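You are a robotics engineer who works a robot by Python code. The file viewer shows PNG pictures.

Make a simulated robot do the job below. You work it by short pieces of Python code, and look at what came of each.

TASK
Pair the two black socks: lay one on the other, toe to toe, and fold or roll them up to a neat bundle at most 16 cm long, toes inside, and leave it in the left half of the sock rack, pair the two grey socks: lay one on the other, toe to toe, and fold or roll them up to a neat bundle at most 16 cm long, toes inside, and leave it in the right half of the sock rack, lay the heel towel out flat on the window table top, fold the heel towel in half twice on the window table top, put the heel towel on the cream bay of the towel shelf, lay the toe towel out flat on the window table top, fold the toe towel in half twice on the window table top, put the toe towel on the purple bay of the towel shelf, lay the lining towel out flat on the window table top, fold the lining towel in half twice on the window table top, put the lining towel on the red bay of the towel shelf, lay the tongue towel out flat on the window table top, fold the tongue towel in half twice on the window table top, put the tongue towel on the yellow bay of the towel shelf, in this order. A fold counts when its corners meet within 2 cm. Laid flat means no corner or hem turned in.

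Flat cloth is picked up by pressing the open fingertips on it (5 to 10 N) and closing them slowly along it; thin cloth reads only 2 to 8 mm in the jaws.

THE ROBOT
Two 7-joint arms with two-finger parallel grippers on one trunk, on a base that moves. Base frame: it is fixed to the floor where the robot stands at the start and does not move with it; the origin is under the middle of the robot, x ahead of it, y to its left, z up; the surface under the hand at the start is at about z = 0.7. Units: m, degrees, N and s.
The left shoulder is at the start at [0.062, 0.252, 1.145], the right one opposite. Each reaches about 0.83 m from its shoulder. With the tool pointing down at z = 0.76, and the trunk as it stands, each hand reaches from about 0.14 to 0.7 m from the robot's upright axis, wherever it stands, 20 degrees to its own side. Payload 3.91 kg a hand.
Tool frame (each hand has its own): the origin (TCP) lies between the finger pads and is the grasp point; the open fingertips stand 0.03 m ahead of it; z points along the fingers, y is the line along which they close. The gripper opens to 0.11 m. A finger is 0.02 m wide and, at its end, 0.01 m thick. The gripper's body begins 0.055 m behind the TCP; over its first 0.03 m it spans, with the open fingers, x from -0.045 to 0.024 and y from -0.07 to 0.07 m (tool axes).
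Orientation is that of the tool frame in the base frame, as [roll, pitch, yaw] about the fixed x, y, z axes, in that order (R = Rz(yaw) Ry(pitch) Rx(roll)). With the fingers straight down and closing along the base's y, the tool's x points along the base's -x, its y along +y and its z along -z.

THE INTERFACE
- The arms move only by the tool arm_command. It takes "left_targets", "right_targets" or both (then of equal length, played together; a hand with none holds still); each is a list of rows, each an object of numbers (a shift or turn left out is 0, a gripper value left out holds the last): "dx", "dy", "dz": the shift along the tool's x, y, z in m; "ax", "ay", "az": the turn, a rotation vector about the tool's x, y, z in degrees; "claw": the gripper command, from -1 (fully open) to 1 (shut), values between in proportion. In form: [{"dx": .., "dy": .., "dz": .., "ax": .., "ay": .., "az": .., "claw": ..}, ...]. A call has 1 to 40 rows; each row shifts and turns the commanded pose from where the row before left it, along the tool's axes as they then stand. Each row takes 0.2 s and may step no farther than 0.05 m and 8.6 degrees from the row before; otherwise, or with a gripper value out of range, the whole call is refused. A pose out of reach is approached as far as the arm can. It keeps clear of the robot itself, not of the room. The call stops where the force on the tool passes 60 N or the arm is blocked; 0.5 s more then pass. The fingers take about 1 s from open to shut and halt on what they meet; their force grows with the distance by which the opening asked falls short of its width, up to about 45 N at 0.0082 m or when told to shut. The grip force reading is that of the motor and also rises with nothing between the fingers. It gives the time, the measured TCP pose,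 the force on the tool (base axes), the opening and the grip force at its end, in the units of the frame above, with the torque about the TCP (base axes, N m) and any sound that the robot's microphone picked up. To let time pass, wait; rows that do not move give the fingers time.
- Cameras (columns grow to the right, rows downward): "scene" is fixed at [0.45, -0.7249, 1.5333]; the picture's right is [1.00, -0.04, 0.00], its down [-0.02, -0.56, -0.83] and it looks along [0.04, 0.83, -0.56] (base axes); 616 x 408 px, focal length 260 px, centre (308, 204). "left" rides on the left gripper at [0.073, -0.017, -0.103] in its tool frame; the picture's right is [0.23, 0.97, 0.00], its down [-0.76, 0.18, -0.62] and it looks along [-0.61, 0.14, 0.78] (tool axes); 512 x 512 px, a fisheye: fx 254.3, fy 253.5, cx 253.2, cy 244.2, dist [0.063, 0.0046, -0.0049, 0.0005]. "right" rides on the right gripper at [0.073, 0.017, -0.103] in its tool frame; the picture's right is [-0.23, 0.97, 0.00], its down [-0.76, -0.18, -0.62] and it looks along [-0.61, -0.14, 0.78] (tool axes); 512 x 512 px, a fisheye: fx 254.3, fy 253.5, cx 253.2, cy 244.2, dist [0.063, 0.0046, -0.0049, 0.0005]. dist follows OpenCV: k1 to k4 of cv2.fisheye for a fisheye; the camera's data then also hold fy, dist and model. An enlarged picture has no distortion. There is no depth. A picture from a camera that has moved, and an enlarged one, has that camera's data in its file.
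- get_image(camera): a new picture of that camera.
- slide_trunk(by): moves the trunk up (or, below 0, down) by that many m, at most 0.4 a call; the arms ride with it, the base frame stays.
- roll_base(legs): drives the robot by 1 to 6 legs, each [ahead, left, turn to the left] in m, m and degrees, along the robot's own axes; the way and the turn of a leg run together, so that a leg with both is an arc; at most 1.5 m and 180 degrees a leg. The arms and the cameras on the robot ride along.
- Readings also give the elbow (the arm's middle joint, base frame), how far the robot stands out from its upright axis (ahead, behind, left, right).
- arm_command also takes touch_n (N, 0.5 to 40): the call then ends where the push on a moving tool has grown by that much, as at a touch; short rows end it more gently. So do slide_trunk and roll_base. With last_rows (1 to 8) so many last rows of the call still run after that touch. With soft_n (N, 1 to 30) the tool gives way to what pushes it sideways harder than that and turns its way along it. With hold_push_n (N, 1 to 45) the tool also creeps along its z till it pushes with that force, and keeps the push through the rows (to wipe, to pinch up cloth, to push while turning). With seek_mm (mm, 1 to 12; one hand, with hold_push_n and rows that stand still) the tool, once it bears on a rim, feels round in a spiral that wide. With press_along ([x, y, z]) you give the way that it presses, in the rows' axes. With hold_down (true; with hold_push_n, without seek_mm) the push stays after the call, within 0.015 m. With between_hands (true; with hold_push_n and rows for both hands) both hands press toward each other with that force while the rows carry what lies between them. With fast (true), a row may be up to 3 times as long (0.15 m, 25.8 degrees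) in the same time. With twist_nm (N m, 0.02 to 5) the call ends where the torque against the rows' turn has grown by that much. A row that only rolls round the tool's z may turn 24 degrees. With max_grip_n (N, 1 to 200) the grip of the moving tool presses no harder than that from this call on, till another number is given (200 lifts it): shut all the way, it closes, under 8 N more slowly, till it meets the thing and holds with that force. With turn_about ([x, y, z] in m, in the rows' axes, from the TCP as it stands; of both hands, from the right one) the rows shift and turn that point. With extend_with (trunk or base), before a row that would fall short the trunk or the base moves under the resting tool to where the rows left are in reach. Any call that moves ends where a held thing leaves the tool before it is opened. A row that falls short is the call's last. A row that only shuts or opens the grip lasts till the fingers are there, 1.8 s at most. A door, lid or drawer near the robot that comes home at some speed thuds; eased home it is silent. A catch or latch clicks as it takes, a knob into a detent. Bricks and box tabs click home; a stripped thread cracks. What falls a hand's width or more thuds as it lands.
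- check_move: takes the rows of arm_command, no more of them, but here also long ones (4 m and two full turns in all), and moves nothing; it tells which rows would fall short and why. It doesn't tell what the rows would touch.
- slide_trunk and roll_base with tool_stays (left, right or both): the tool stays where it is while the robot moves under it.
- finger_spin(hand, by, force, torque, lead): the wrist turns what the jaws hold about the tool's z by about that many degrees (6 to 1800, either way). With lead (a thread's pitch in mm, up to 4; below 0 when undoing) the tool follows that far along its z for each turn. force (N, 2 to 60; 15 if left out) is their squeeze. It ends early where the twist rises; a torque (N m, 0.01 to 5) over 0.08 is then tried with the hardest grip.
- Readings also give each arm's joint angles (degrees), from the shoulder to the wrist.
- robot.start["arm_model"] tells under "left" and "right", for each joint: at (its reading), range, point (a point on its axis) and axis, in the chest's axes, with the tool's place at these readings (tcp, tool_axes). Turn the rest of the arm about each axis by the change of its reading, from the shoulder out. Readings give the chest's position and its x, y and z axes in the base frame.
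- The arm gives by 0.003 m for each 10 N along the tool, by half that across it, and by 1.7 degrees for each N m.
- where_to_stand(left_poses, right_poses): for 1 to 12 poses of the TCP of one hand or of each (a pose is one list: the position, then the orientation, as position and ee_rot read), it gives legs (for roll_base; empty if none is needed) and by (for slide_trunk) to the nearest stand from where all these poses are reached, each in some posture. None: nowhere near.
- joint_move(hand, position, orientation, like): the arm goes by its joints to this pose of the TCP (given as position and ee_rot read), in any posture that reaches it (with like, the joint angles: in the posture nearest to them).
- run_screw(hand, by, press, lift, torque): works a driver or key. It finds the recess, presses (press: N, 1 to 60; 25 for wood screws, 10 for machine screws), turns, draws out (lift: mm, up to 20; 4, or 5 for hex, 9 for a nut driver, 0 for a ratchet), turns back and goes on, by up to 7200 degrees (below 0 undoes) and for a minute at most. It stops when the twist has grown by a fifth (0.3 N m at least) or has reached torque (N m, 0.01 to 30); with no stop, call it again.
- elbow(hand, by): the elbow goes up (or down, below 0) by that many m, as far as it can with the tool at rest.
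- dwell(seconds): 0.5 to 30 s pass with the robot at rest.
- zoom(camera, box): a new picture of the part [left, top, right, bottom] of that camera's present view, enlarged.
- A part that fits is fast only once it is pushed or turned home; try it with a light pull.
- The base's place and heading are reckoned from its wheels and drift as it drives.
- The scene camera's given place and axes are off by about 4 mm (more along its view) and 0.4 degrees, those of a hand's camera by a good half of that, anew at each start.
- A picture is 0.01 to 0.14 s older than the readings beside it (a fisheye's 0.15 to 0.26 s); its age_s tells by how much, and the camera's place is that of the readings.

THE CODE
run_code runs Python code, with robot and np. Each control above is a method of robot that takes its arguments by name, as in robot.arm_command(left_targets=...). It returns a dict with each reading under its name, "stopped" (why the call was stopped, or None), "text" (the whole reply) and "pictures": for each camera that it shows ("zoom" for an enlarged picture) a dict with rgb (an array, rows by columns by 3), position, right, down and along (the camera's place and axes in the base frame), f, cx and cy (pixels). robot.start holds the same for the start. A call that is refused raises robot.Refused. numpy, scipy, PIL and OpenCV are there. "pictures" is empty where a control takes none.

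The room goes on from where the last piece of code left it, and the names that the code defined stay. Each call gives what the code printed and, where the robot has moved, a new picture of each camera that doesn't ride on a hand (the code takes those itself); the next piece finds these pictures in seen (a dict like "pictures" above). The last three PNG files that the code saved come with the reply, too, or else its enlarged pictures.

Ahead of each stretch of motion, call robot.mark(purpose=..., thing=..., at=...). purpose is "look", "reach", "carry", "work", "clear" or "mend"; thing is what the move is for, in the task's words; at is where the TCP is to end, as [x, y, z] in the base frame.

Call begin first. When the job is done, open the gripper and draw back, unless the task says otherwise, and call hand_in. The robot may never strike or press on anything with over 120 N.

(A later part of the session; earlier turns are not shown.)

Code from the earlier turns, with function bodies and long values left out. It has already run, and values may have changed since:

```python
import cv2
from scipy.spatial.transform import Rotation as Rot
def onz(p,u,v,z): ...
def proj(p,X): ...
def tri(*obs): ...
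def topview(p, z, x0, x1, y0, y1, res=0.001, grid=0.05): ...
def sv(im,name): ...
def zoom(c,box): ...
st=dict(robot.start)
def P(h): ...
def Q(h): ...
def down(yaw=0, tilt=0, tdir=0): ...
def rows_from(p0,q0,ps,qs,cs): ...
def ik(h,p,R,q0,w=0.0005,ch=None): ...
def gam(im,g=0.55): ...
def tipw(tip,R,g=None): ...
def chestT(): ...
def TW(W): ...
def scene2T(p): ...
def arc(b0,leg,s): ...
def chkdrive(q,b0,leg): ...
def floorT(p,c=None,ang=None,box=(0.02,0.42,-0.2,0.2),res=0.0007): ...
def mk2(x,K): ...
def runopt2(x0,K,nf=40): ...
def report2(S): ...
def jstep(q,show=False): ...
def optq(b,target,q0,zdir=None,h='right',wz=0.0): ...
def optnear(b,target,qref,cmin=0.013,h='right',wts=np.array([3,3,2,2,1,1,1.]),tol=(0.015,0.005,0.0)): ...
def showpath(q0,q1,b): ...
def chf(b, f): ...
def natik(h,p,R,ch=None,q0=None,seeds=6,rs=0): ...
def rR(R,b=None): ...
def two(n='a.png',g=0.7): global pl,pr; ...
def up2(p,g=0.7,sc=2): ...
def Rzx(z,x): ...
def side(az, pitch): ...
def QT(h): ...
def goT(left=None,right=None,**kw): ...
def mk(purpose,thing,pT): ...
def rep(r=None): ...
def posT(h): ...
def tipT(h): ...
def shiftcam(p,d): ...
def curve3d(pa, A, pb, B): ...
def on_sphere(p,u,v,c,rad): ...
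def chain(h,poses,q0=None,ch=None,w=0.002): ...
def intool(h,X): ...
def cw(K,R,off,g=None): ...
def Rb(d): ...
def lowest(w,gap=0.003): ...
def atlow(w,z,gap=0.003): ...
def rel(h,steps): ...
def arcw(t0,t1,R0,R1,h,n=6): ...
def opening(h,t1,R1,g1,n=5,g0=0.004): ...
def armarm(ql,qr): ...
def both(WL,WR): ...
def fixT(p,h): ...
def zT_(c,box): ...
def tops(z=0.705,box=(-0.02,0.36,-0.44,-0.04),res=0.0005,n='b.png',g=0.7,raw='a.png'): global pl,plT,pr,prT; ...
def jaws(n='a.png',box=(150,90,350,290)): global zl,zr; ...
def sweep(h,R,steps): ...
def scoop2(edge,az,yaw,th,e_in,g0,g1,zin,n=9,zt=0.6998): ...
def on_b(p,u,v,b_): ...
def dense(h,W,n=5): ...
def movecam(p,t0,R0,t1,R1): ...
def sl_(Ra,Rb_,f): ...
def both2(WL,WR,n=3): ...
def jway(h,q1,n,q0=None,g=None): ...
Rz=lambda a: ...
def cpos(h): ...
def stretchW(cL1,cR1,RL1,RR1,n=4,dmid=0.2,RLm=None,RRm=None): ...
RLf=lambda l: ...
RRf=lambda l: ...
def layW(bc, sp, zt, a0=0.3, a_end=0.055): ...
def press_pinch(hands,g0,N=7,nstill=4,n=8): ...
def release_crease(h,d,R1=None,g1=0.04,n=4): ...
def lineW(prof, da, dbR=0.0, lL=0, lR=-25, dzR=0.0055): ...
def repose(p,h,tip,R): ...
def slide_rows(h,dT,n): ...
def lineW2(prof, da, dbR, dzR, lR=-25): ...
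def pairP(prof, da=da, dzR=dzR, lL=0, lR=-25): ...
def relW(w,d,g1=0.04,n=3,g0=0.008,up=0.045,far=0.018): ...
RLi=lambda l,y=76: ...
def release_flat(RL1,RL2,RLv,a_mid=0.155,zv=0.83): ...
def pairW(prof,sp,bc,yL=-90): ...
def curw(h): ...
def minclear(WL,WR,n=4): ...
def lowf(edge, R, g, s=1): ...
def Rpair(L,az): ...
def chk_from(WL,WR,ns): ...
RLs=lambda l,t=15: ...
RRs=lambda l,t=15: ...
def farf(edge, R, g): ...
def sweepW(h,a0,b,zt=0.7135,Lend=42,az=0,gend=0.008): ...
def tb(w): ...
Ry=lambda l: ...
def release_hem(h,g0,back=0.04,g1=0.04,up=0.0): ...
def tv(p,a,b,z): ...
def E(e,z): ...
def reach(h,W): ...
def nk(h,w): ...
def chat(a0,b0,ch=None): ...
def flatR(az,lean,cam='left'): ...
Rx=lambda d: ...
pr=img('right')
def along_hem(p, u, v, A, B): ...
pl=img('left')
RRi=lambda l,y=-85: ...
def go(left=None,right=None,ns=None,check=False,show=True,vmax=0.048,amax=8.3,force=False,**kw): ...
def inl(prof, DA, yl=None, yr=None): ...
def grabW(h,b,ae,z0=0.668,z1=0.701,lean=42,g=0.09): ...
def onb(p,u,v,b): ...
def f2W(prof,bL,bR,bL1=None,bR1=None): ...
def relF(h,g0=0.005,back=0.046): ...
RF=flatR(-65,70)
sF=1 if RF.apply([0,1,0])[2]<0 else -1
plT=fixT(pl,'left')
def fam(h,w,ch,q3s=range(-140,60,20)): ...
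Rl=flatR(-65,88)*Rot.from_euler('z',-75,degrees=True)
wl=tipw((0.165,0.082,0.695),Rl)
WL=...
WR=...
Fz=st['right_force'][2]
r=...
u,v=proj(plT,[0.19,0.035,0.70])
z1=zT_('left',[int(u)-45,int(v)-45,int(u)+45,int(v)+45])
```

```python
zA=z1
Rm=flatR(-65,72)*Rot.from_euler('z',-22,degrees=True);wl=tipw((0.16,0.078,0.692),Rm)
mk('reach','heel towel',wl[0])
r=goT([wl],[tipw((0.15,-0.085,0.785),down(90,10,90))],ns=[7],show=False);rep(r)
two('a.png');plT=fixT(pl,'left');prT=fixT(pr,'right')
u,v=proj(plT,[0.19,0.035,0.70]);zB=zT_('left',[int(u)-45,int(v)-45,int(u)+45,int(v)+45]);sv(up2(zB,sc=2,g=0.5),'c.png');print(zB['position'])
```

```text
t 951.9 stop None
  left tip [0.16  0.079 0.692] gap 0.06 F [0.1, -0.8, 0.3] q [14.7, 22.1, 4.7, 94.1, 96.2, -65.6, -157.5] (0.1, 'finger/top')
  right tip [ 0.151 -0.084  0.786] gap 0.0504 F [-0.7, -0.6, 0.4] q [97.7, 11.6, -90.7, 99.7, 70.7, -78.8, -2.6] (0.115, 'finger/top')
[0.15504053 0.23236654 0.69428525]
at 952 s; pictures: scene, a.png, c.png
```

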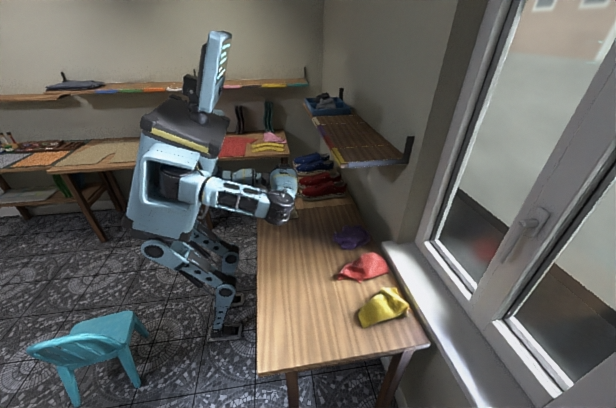

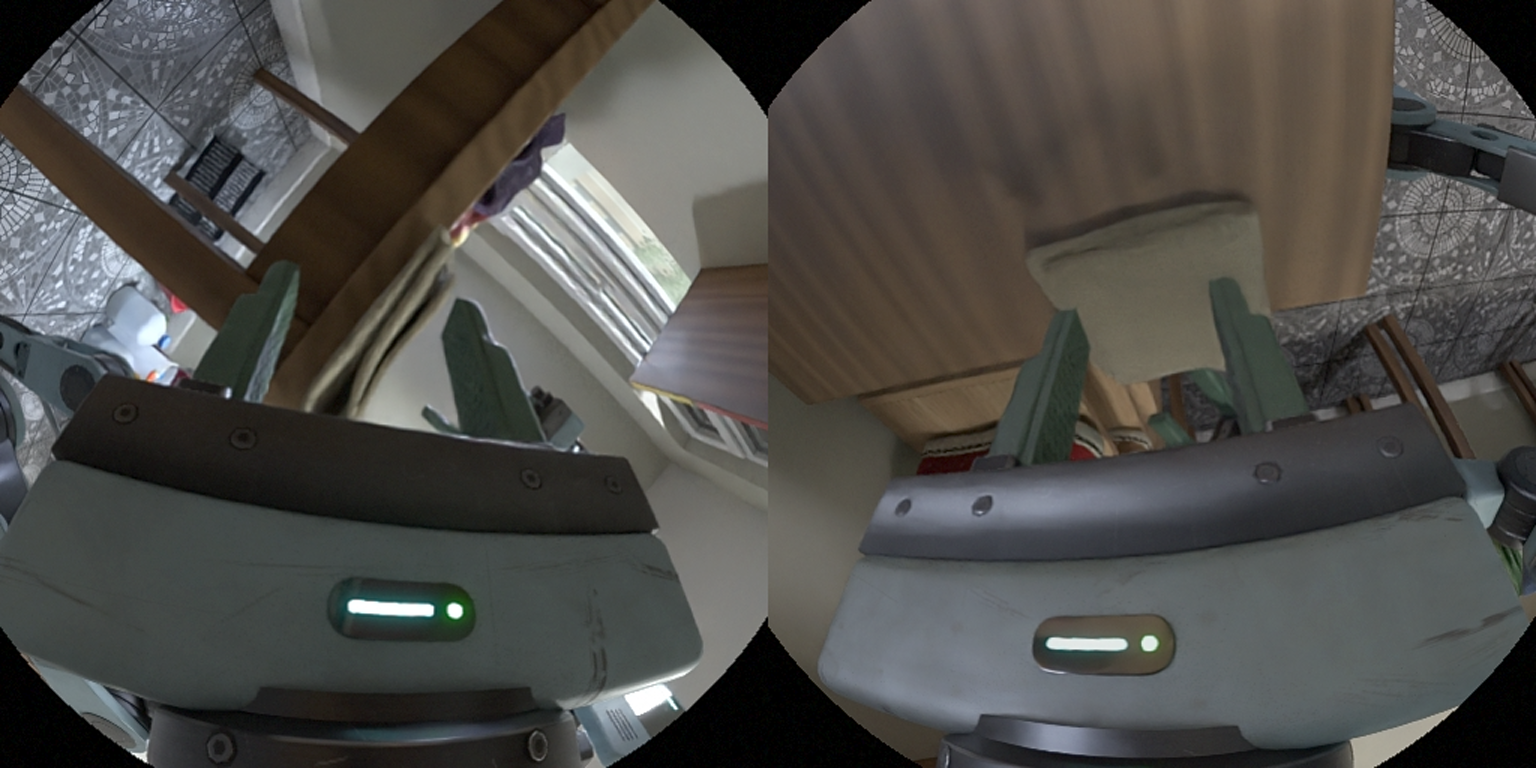

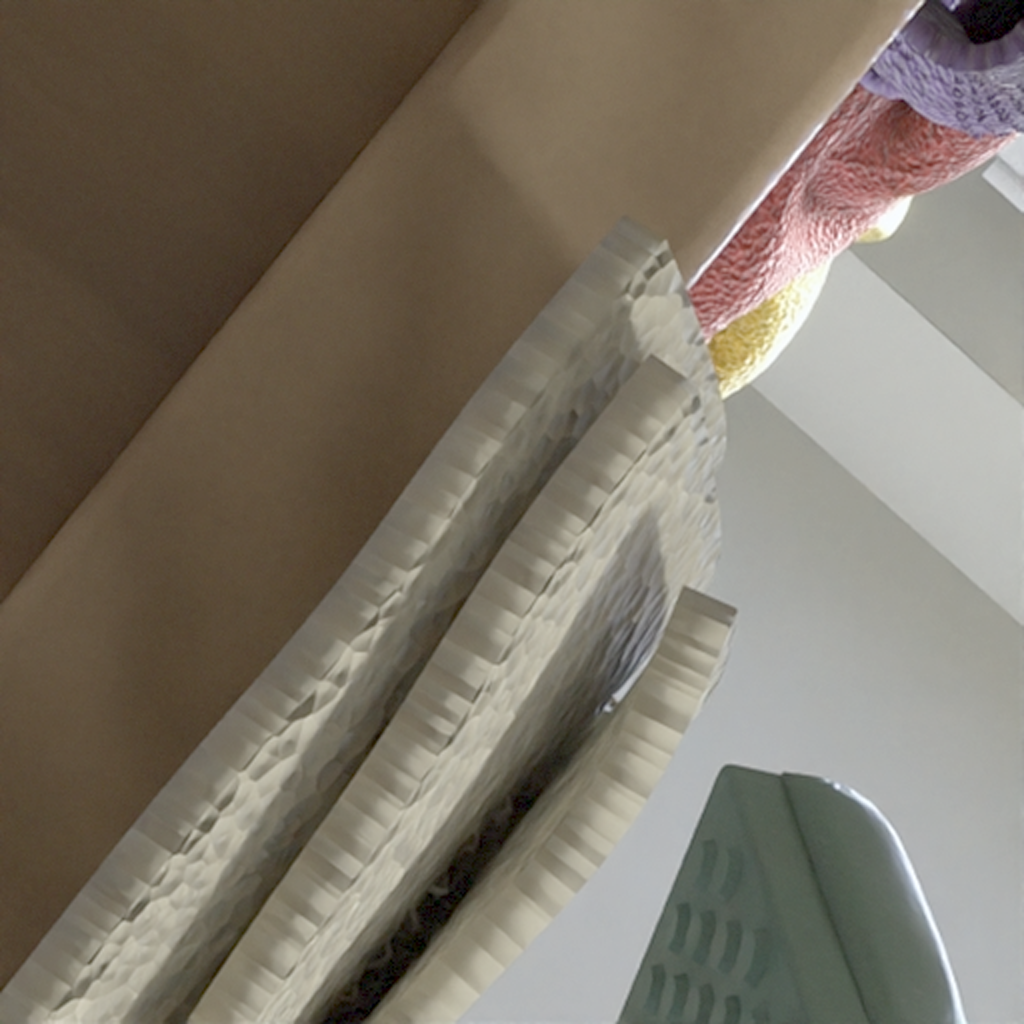

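```python
cs={}
for n,(u1,v1),(u2,v2) in[('L2',(798,390),(645,228)),('L3',(735,525),(673,368)),('L4',(601,692),(710,598))]:
    cs[n],e=tri((zA,u1/2,v1/2),(zB,u2/2,v2/2));print(n,cs[n],e)
for b in(0.04,0.035,0.03,0.025,0.02,0.015,0.01):
    X=onb(zA,655/2,362/2,b);print(b,X.round(4),(proj(zB,X)*2).round(),[np.linalg.norm((X-cs[k])[:2]).round(4) for k in cs])
print('table edge',onb(zA,900/2,297/2,0.005),onb(zB,800/2,160/2,0.005),onz(zA,900/2,297/2,0.7005))
```

```text
L2 [0.2145 0.0342 0.6934] [0.0, 0.0]
L3 [0.2072 0.0379 0.7013] [0.0001, 0.0001]
L4 [0.1974 0.0344 0.7142] [0.0, 0.0]
0.04 [0.199  0.04   0.6869] [451. 323.] [np.float64(0.0165), np.float64(0.0084), np.float64(0.0058)]
0.035 [0.2017 0.035  0.6888] [486. 325.] [np.float64(0.0128), np.float64(0.0062), np.float64(0.0044)]
0.03 [0.2044 0.03   0.6907] [520. 326.] [np.float64(0.0109), np.float64(0.0084), np.float64(0.0083)]
0.025 [0.2071 0.025  0.6926] [552. 328.] [np.float64(0.0118), np.float64(0.0129), np.float64(0.0135)]
0.02 [0.2098 0.02   0.6944] [582. 329.] [np.float64(0.015), np.float64(0.0181), np.float64(0.019)]
0.015 [0.2125 0.015  0.6963] [611. 330.] [np.float64(0.0193), np.float64(0.0235), np.float64(0.0246)]
0.01 [0.2152 0.01   0.6982] [639. 332.] [np.float64(0.0242), np.float64(0.029), np.float64(0.0302)]
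table edge [0.24240439 0.005      0.69858253] [0.23545554 0.005      0.69982539] [ 2.45835907e-01 -2.13572434e-04  7.00500000e-01]
at 952 s; pictures: none, as the robot has not moved
```

```python
RF=flatR(-63,69)*Rot.from_euler('z',-3,degrees=True);dF=np.array([np.cos(np.radians(-63)),np.sin(np.radians(-63)),0]);eF=np.array([0.178,0.0115,0.697])
up=np.array([0,0,1.])
Wp=[lowf(eF-dF*0.04-up*0.024,RF,0.064,sF),lowf(eF-up*0.022,RF,0.064,sF)]
Wc=[lowf(eF-up*dz,RF,g,sF) for dz,g in((0.013,0.052),(0.005,0.04),(0.001,0.03),(0,0.02),(0,0.012))];Wc.append((Wc[-1][0],RF,0.0))
Wl=[tipw((0.178,0.02,0.74),flatR(-62,72)*Rot.from_euler('z',-3,degrees=True)),tipw((0.18,0.06,0.83),flatR(-60,82)),tipw((0.19,0.14,0.98),flatR(-56,90)),tipw((0.21,0.2,1.13),flatR(-50,92)),tipw((0.26,0.235,1.23),flatR(-25,92)),tipw((0.35,0.245,1.245),flatR(8,88)),tipw((0.41,0.242,1.22),flatR(25,84))]
both2(Wp+Wc[-1:]+Wl,None,n=1)
goT(Wp+Wc,None,ns=[3,3]+[1]*6,check=True)
def chk(h,W):
    x=TW(W);rows=rows_from(P(h),Q(h),[w[0] for w in x],[w[1] for w in x],[None]*len(x));return robot.check_move(**{h+'_targets':rows})['text']
print(chk('left',Wp+Wc[-1:]+Wl))
```

```text
0.0 0 (0.158, 'finger', 'finger') [  14   20    0  101   86  -60 -167] (0.06, 'finger/top') [ 98  12 -91 100  71 -79  -3] (0.115, 'finger/top')
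0.0 0 (0.125, 'body', 'finger') [  18   17   -4  101   81  -58 -163] (0.027, 'finger/top') [ 98  12 -91 100  71 -79  -3] (0.115, 'finger/top')
0.0 0 (0.133, 'body', 'finger') [  17   18   -3  101   83  -58 -164] (0.034, 'finger/top') [ 98  12 -91 100  71 -79  -3] (0.115, 'finger/top')
0.0 0 (0.128, 'finger', 'finger') [  15   19    0  106   85  -59 -161] (0.053, 'finger/top') [ 98  12 -91 100  71 -79  -3] (0.115, 'finger/top')
0.0 0 (0.14, 'finger', 'body') [  14   20   10  114   97  -62 -162] (0.137, 'finger/top') [ 98  12 -91 100  71 -79  -3] (0.115, 'finger/top')
0.0 0 (0.225, 'finger', 'body') [  18   29   25  122  108  -63 -146] (0.19, 'finger/shelf') [ 98  12 -91 100  71 -79  -3] (0.115, 'finger/top')
0.0 0 (0.304, 'cowl', 'fore') [  30   45   32  122  111  -59 -124] (0.144, 'cam/shelf') [ 98  12 -91 100  71 -79  -3] (0.115, 'finger/top')
0.0 0 (0.297, 'cowl', 'fore') [ 49  52  25 127  74 -57 -86] (0.12, 'finger/srack') [ 98  12 -91 100  71 -79  -3] (0.115, 'finger/top')
0.0 0 (0.297, 'fore', 'fore') [ 76  37  -4 123  17 -81 -66] (0.059, 'finger/srack') [ 98  12 -91 100  71 -79  -3] (0.115, 'finger/top')
0.0 0 (0.237, 'fore', 'fore') [ 84  28 -17 109  -8 -86 -59] (0.045, 'body/shelf') [ 98  12 -91 100  71 -79  -3] (0.115, 'finger/top')
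[3, 3, 1, 1, 1, 1, 1, 1] every row is in reach
every row is in reach
at 952 s; pictures: scene
```

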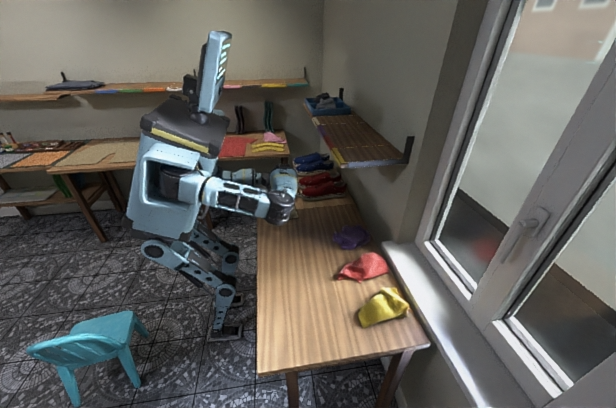

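```python
mk('reach','heel towel',Wc[-1][0])
r=goT(Wp+Wc,None,ns=[3,3,1,1,1,1,1,2],show=False);rep(r)
two('a.png');plT=fixT(pl,'left');prT=fixT(pr,'right')
zB=zT_('left',[200,110,330,240]);z2=zT_('right',[170,130,350,310]);sv(np.hstack([up2(zB,sc=1.5,g=0.5),up2(z2,sc=1.5,g=0.6)]),'c.png')
```

```text
t 955.2 stop None
  left tip [0.18  0.01  0.707] gap 0.0093 F [-0.4, 1.9, 7.2] q [17.1, 18.4, -3.1, 101.4, 83.0, -57.8, -163.4] (0.035, 'finger/top')
  right tip [ 0.149 -0.083  0.785] gap 0.0504 F [0.1, 0.3, -0.1] q [97.5, 12.0, -90.6, 100.1, 70.5, -78.4, -2.6] (0.114, 'finger/top')
at 955 s; pictures: scene, a.png, c.png
```

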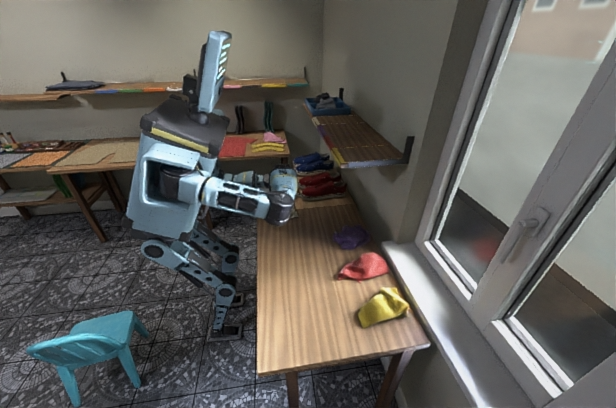

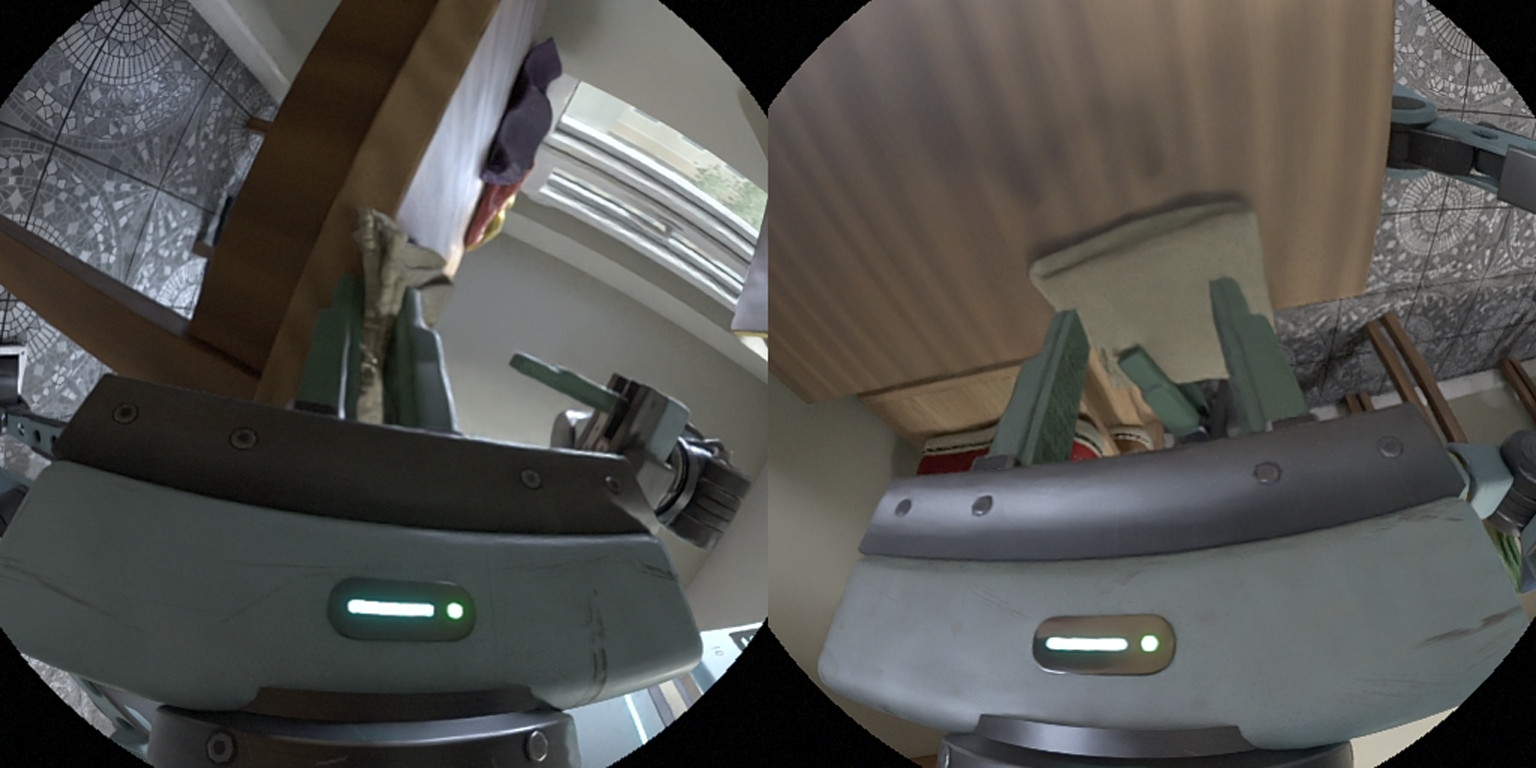

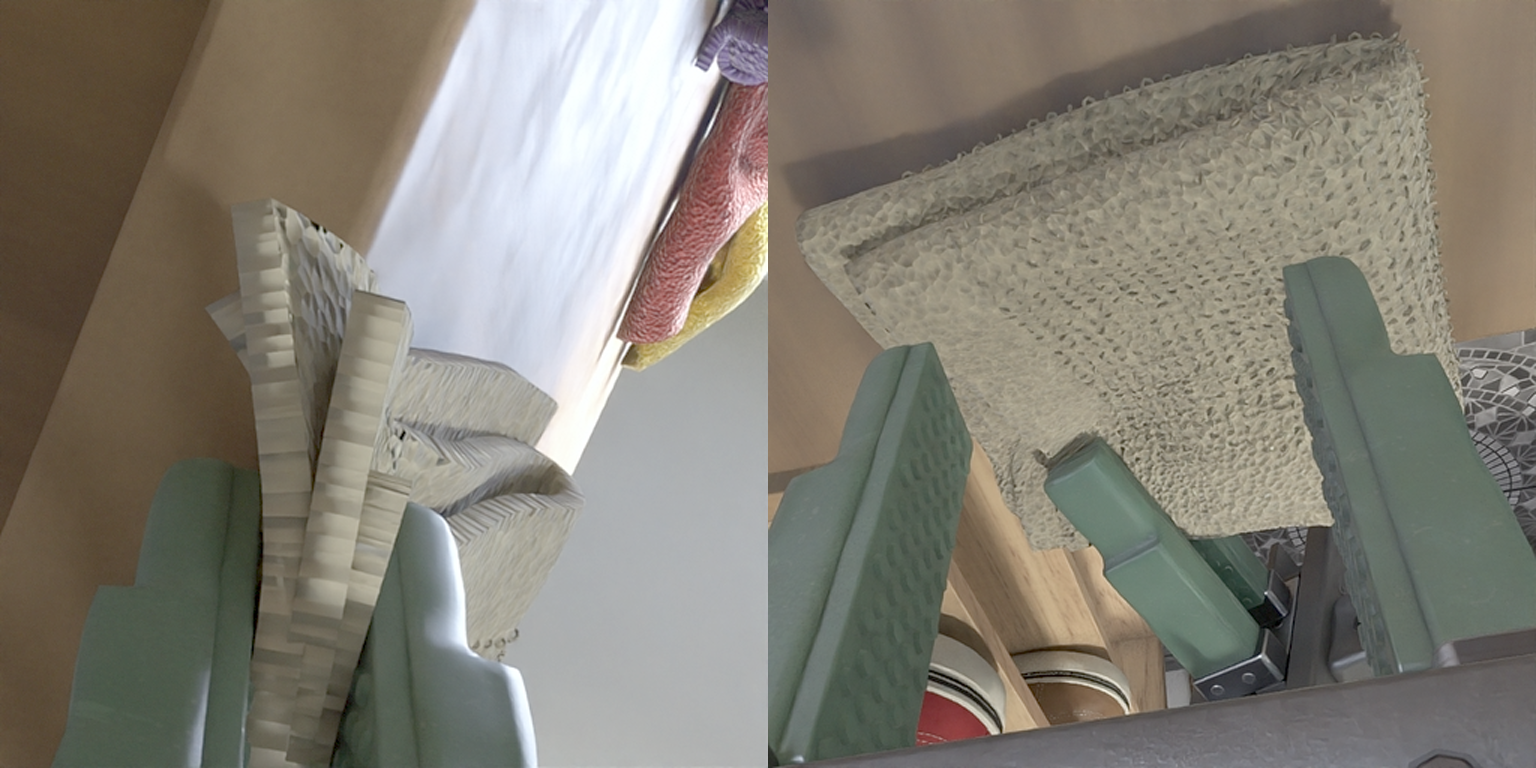

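```python
WR=[tipw((0.16,-0.13,0.80),down(90,10,90)),tipw((0.2,-0.22,0.83),down(92,12,90))]
mk('carry','heel towel',Wl[1][0])
r=goT(Wl[:2],WR,ns=[4,4],show=False);rep(r)
two('a.png');pS=scene2T(zoom('scene',[245,160,335,240]));sv(up2(pS,sc=1.5),'b.png')
```

```text
t 957.4 stop None
  left tip [0.178 0.061 0.828] gap 0.0091 F [0.1, -0.2, -0.3] q [13.6, 22.4, 8.7, 114.2, 97.3, -60.9, -161.2] (0.138, 'finger/top')
  right tip [ 0.201 -0.22   0.833] gap 0.0504 F [0.7, 0.2, 0.2] q [101.8, 33.7, -85.0, 107.2, 80.0, -79.0, -20.1] (0.1, 'fore/shelf')
at 958 s; pictures: scene, a.png, b.png
```

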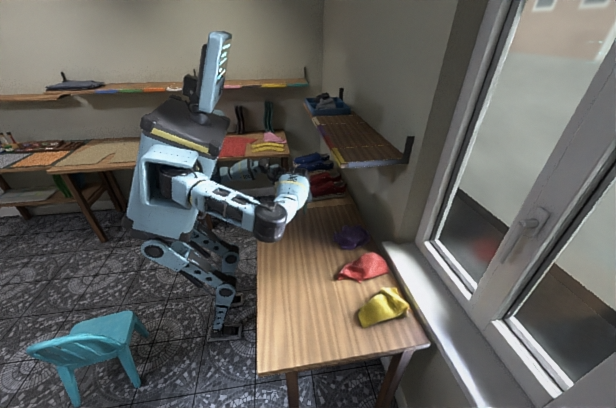

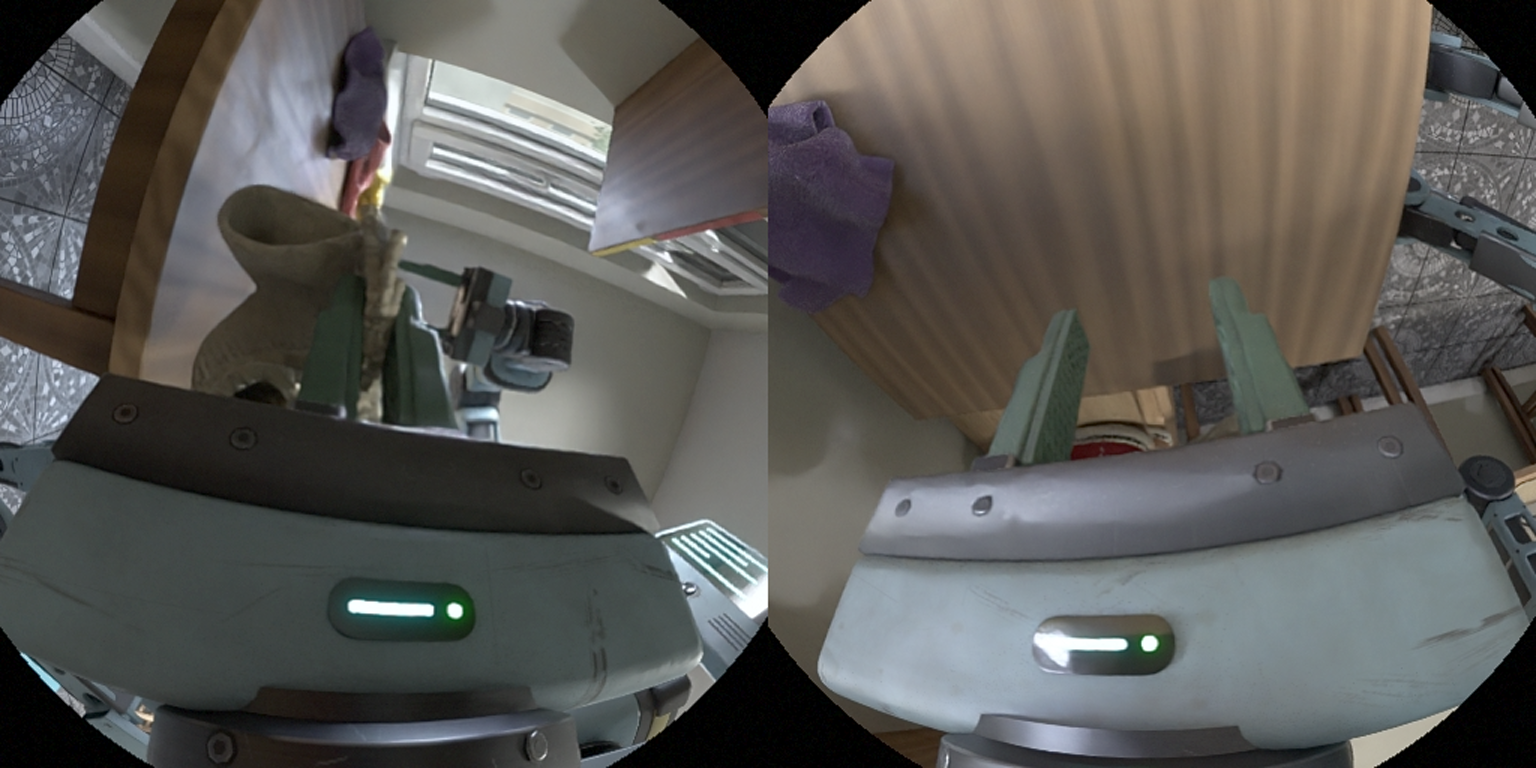

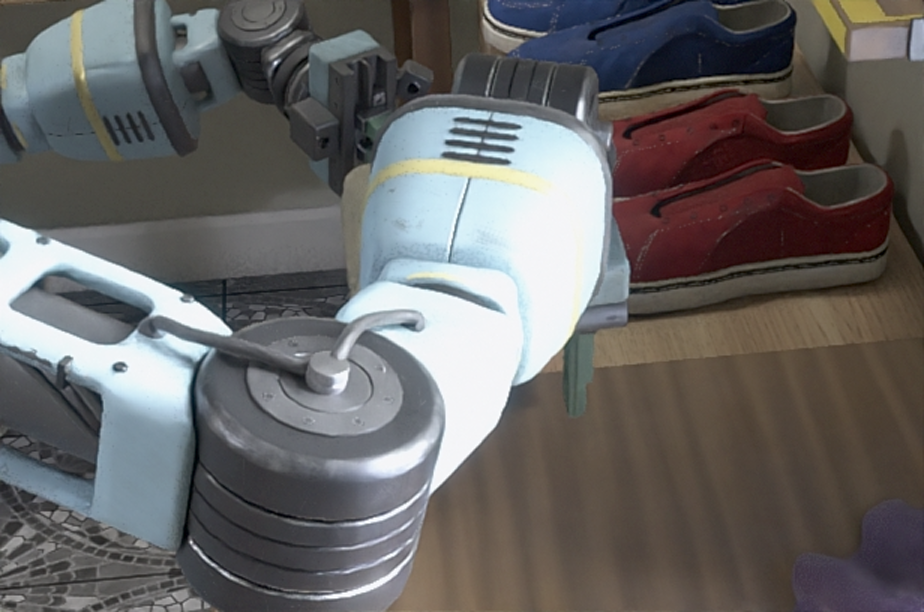

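```python
W=[tipw((0.19,0.14,0.99),flatR(-56,88)),tipw((0.205,0.195,1.15),flatR(-50,90)),tipw((0.245,0.215,1.265),flatR(-28,90)),tipw((0.335,0.20,1.295),flatR(5,88))]
both2(W+[tipw((0.44,0.14,1.28),flatR(27,84))],None,n=1)
mk('carry','heel towel',W[-1][0])
r=goT(W,None,ns=[4,4,4,5],show=False);rep(r)
two('a.png');plT=fixT(pl,'left');pS=scene2T(zoom('scene',[270,70,390,160]));sv(up2(pS,sc=2),'b.png')
```

```text
0.0 0 (0.361, 'finger', 'body') [  18   32   25  123  108  -62 -142] (0.184, 'cam/shelf') [102  34 -85 107  80 -79 -20] (0.1, 'fore/shelf')
0.0 0 (0.413, 'cowl', 'body') [  31   50   33  124  111  -58 -119] (0.15, 'cam/shelf') [102  34 -85 107  80 -79 -20] (0.1, 'fore/shelf')
0.0 0 (0.412, 'cowl', 'body') [ 51  65  21 126  81 -52 -79] (0.146, 'finger/srack') [102  34 -85 107  80 -79 -20] (0.1, 'fore/shelf')
0.0 0 (0.404, 'body', 'fore') [ 90  41 -15 123  23 -87 -58] (0.122, 'finger/srack') [102  34 -85 107  80 -79 -20] (0.1, 'fore/shelf')
0.0 0 (0.289, 'fore', 'fore') [104  21 -37  95  -9 -94 -48] (0.1, 'body/shelf') [102  34 -85 107  80 -79 -20] (0.1, 'fore/shelf')
t 961.9 stop None
  left tip [0.334 0.201 1.292] gap 0.0091 F [0.4, -0.5, -1.0] q [12.6, 124.3, 32.3, 123.0, 32.0, -51.2, 7.9] (0.12, 'finger/srack')
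  right tip [ 0.2   -0.22   0.832] gap 0.0504 F [0.2, -0.2, 0.9] q [101.7, 33.7, -85.1, 107.2, 79.9, -78.9, -20.0] (0.101, 'fore/shelf')
at 963 s; pictures: scene, a.png, b.png
```

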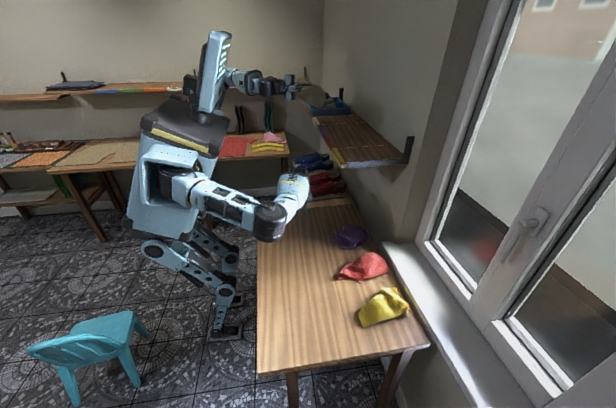

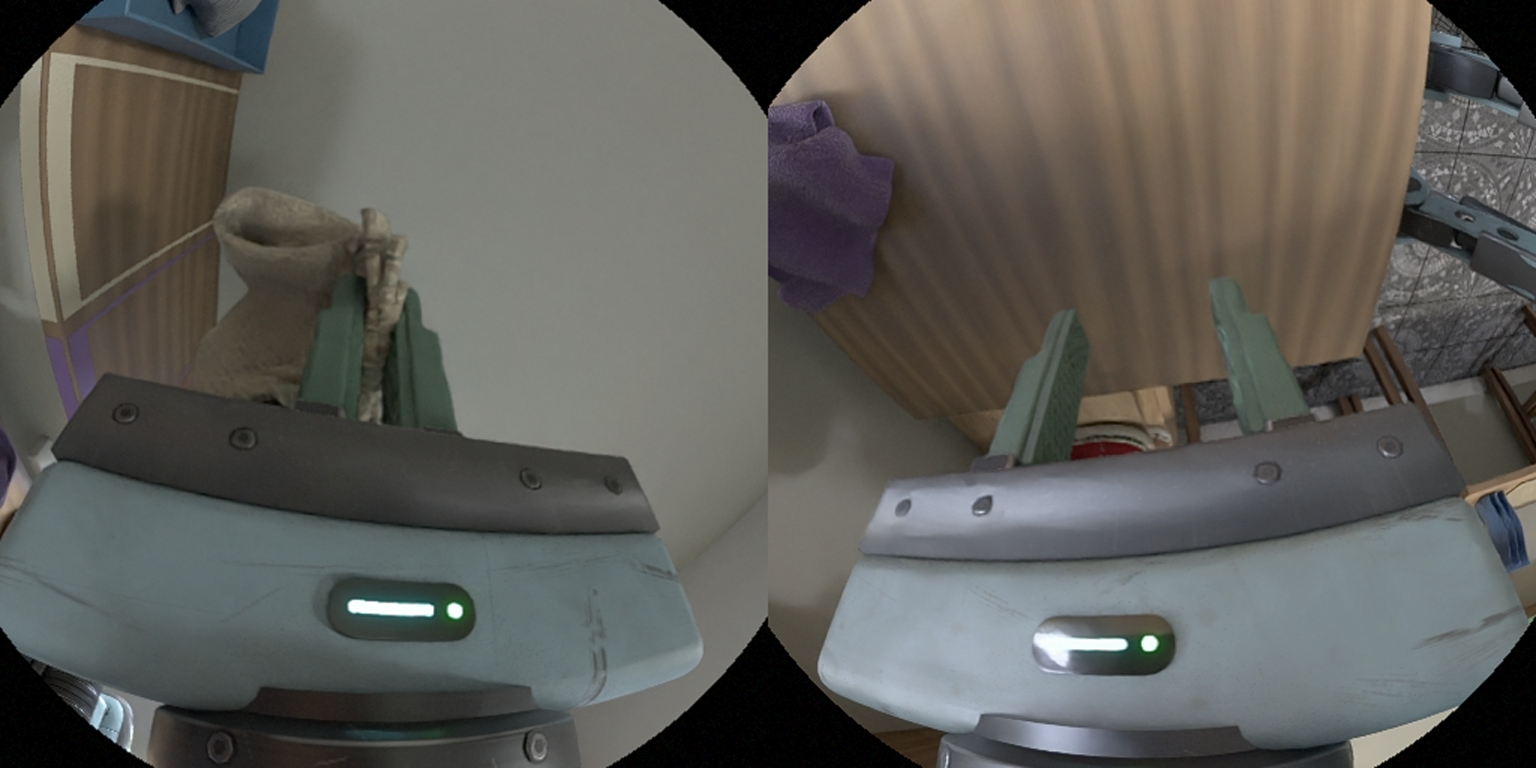

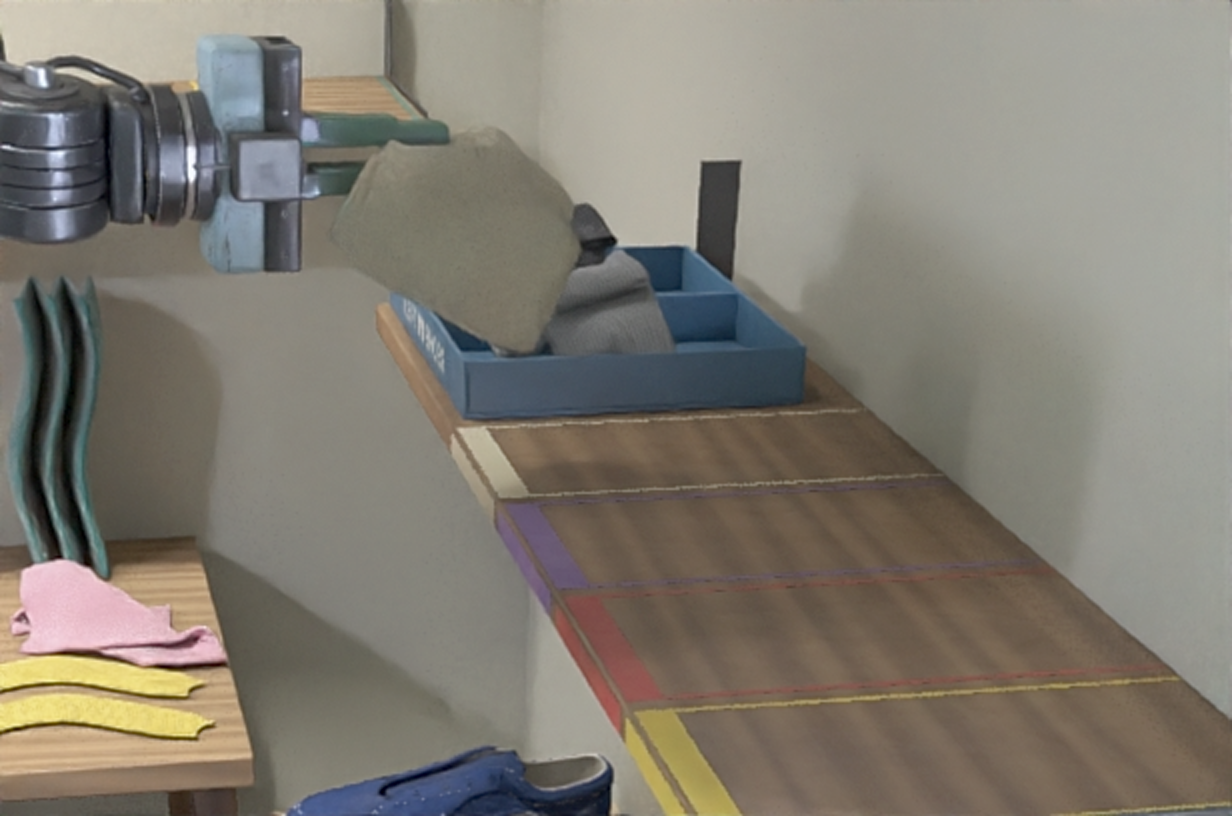

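```python
print('far crease corner',tri((pS,578/2,255/2),(plT,216/1.5,212/1.5)))
for b in(0.10,0.12,0.14,0.16): print('lowest',b,onb(pS,520/2,355/2,b).round(3),proj(plT,onb(pS,520/2,355/2,b))*1.5,'near',onb(pS,333/2,230/2,b).round(3))
print('shelf corner of bay',tri((pS,458/2,430/2),(plT,50/1.5,52/1.5)),tri((pS,497/2,499/2),(plT,62/1.5,320/1.5)))
sv(np.hstack([gam(topview(plT,1.119,0.28,0.62,0.02,0.36,res=0.0005),0.6),gam(topview(pS,1.119,0.28,0.62,0.02,0.36,res=0.0005),0.7)]),'b.png')
print(st['left_elbow'])
```

```text
far crease corner (array([0.3997, 0.2093, 1.2179]), [0.0168, 0.0168])
lowest 0.1 [0.351 0.1   1.207] [193.75346499 414.62169704] near [0.251 0.1   1.274]
lowest 0.12 [0.355 0.12  1.202] [186.38535469 381.87780495] near [0.254 0.12  1.27 ]
lowest 0.14 [0.359 0.14  1.197] [179.32926577 346.65363701] near [0.256 0.14  1.266]
lowest 0.16 [0.363 0.16  1.192] [172.80314665 309.18940396] near [0.259 0.16  1.262]
shelf corner of bay (array([0.353 , 0.2852, 1.1189]), [0.0032, 0.0032]) (array([0.3511, 0.1442, 1.119 ]), [0.0034, 0.0034])
[0.0645, 0.8046, 1.3169]
at 963 s; pictures: b.png
```

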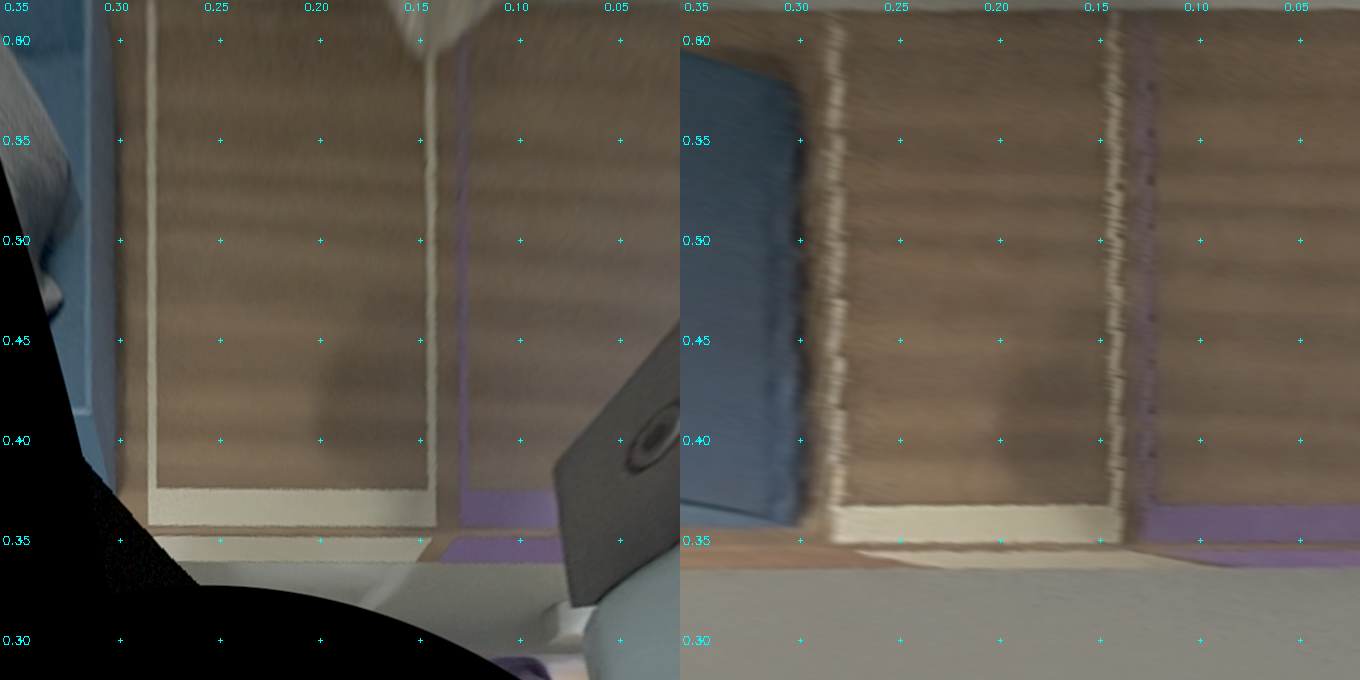

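```python
W=[tipw((0.395,0.18,1.275),flatR(20,86)),tipw((0.428,0.178,1.232),flatR(27,84)),tipw((0.412,0.193,1.195),flatR(27,83)),tipw((0.382,0.218,1.16),flatR(27,82)),tipw((0.356,0.236,1.139),flatR(27,80)),tipw((0.343,0.243,1.127),flatR(27,78))]
both2(W,None,n=1);goT(W,None,ns=[3,3,2,2,2,2],check=True)
```

```text
0.0 0 (0.342, 'fore', 'fore') [ -1 144  37 110  38 -65  18] (0.1, 'body/shelf') [102  34 -85 107  80 -79 -20] (0.101, 'fore/shelf')
0.0 0 (0.302, 'fore', 'fore') [-14 147  44 103  38 -73  18] (0.054, 'body/shelf') [102  34 -85 107  80 -79 -20] (0.101, 'fore/shelf')
0.0 0 (0.299, 'fore', 'fore') [-15 143  42 108  34 -75  21] (0.022, 'body/shelf') [102  34 -85 107  80 -79 -20] (0.101, 'fore/shelf')
0.0 0 (0.309, 'fore', 'fore') [-14 137  39 117  30 -78  24] (0.015, 'finger/shelf') [102  34 -85 107  80 -79 -20] (0.101, 'fore/shelf')
0.0 0 (0.324, 'fore', 'fore') [-12 132  36 122  28 -78  24] (0.017, 'finger/shelf') [102  34 -85 107  80 -79 -20] (0.101, 'fore/shelf')
0.0 0 (0.331, 'fore', 'fore') [-11 130  35 125  28 -78  23] (0.03, 'finger/shelf') [102  34 -85 107  80 -79 -20] (0.101, 'fore/shelf')
[3, 3, 2, 2, 2, 2] every row is in reach
at 963 s; pictures: scene
```

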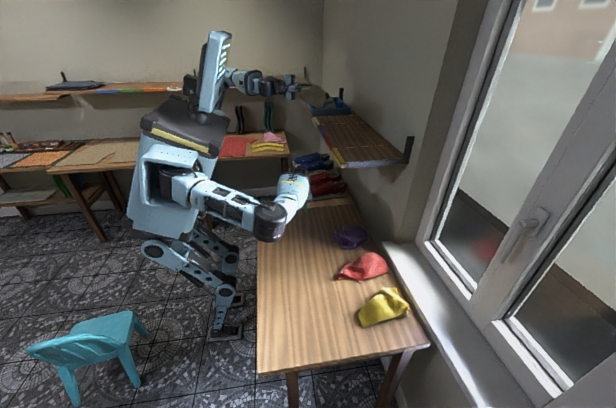

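```python
W=[tipw((0.395,0.18,1.275),flatR(20,86)),tipw((0.424,0.178,1.232),flatR(27,84)),tipw((0.406,0.194,1.196),flatR(27,82)),tipw((0.377,0.219,1.162),flatR(27,80)),tipw((0.354,0.236,1.14),flatR(27,79)),tipw((0.343,0.243,1.128),flatR(27,78))]
mk('carry','heel towel',W[-1][0])
r=goT(W,None,ns=[3,3,2,3,2,2],show=False);rep(r)
two('a.png');plT=fixT(pl,'left');pS=scene2T(zoom('scene',[280,90,370,150]));sv(up2(pS,sc=2),'b.png')
```

```text
t 965.9 stop None
  left tip [0.345 0.245 1.132] gap 0.0091 F [0.6, 0.1, 1.3] q [-19.0, 123.6, 46.3, 124.7, 26.0, -81.8, 15.2] (0.028, 'finger/shelf')
  right tip [ 0.2   -0.221  0.834] gap 0.0504 F [0.2, -0.3, 0.6] q [101.7, 33.7, -85.1, 107.2, 80.0, -78.9, -20.0] (0.102, 'fore/shelf')
at 966 s; pictures: scene, a.png, b.png
```

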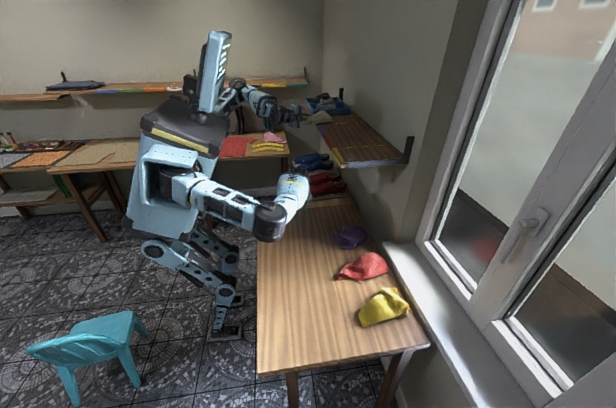

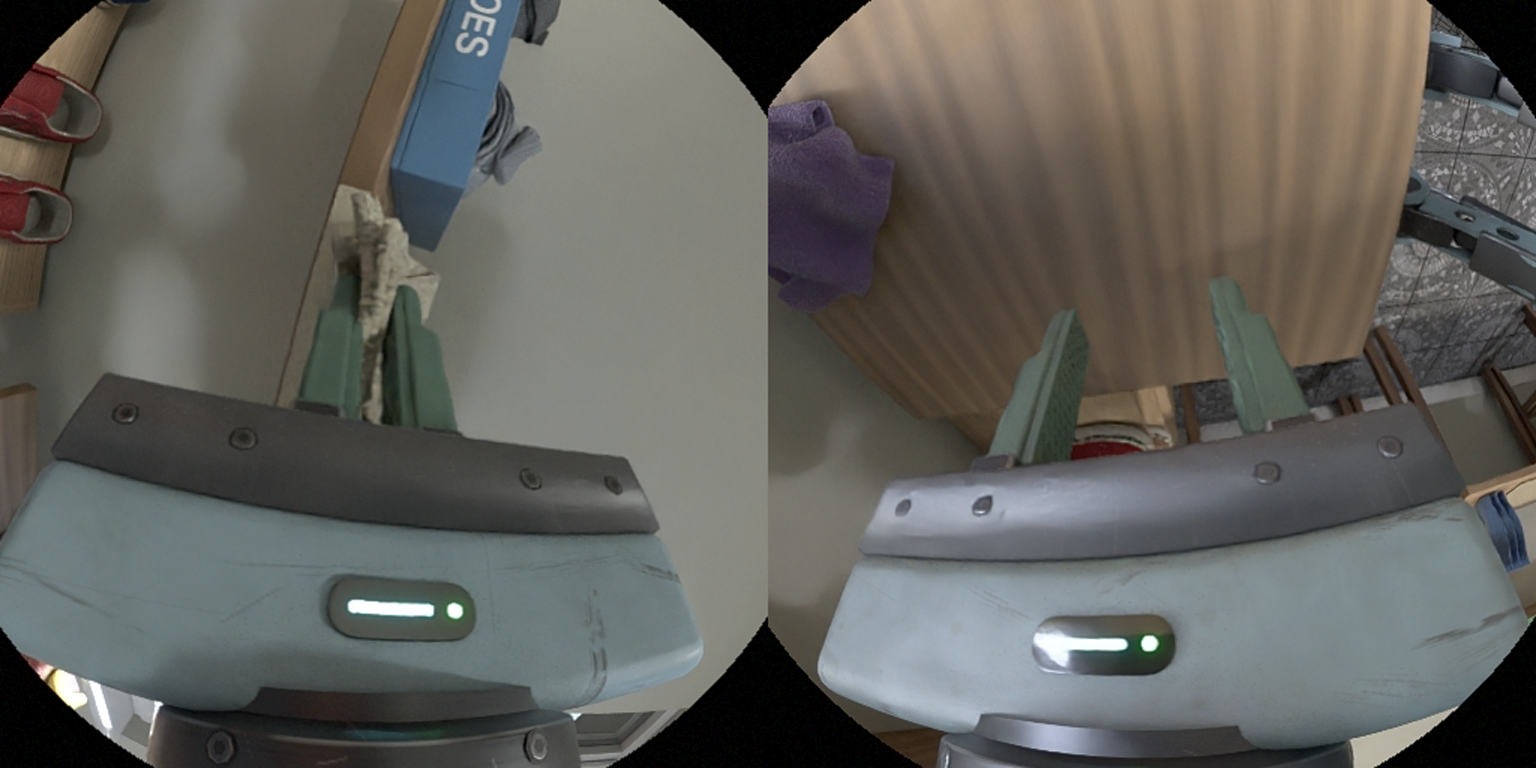

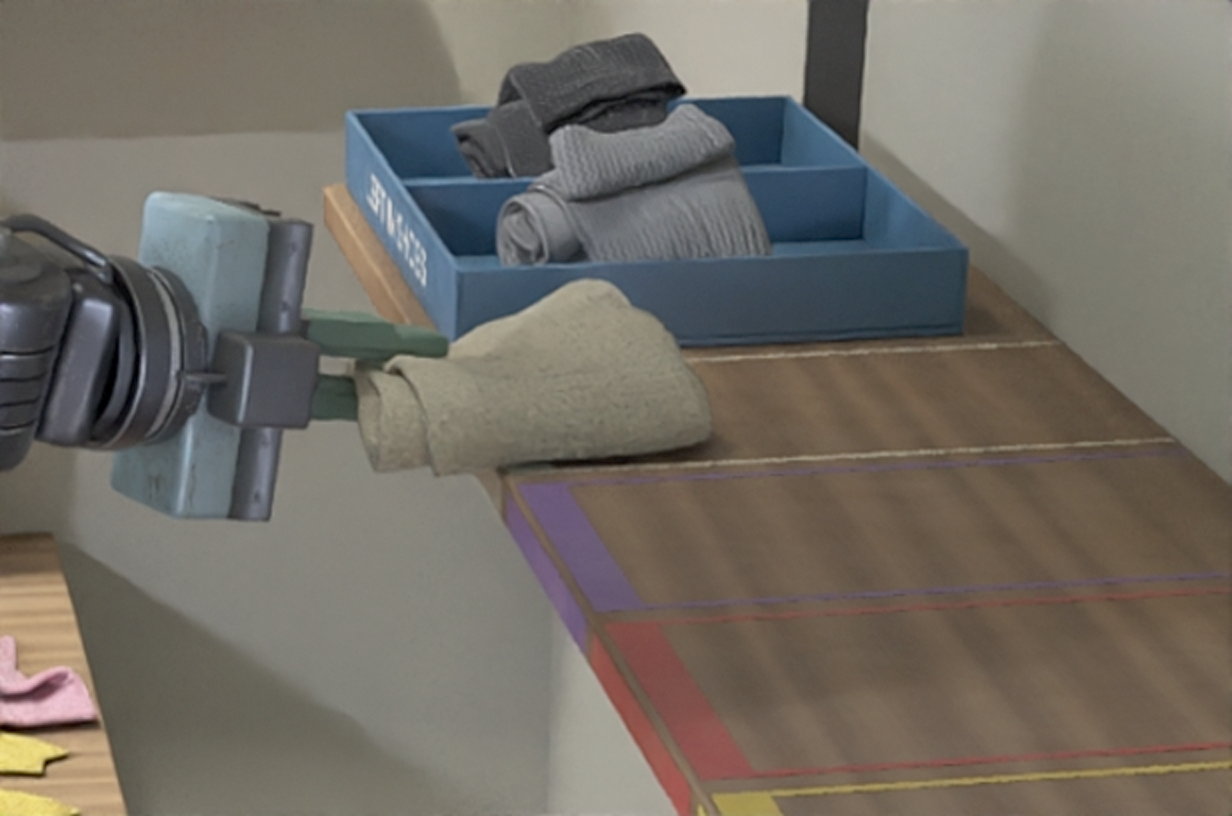

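```python
z1=zT_('left',[205,110,315,220]);pS=scene2T(zoom('scene',[300,100,345,130]));a_=up2(pS,sc=1.5)
for X in[(0.44,0.28,1.135),(0.44,0.15,1.135),(0.31,0.28,1.135),(0.31,0.15,1.135)]:
    u,v=proj(pS,X);cv2.circle(a_,(int(u*1.5),int(v*1.5)),4,(255,0,0),1)
sv(up2(z1,sc=2,g=0.6),'a.png');sv(a_,'b.png');print(z1['position'])
```

```text
[0.1920216  0.24593549 1.14416553]
at 966 s; pictures: a.png, b.png
```

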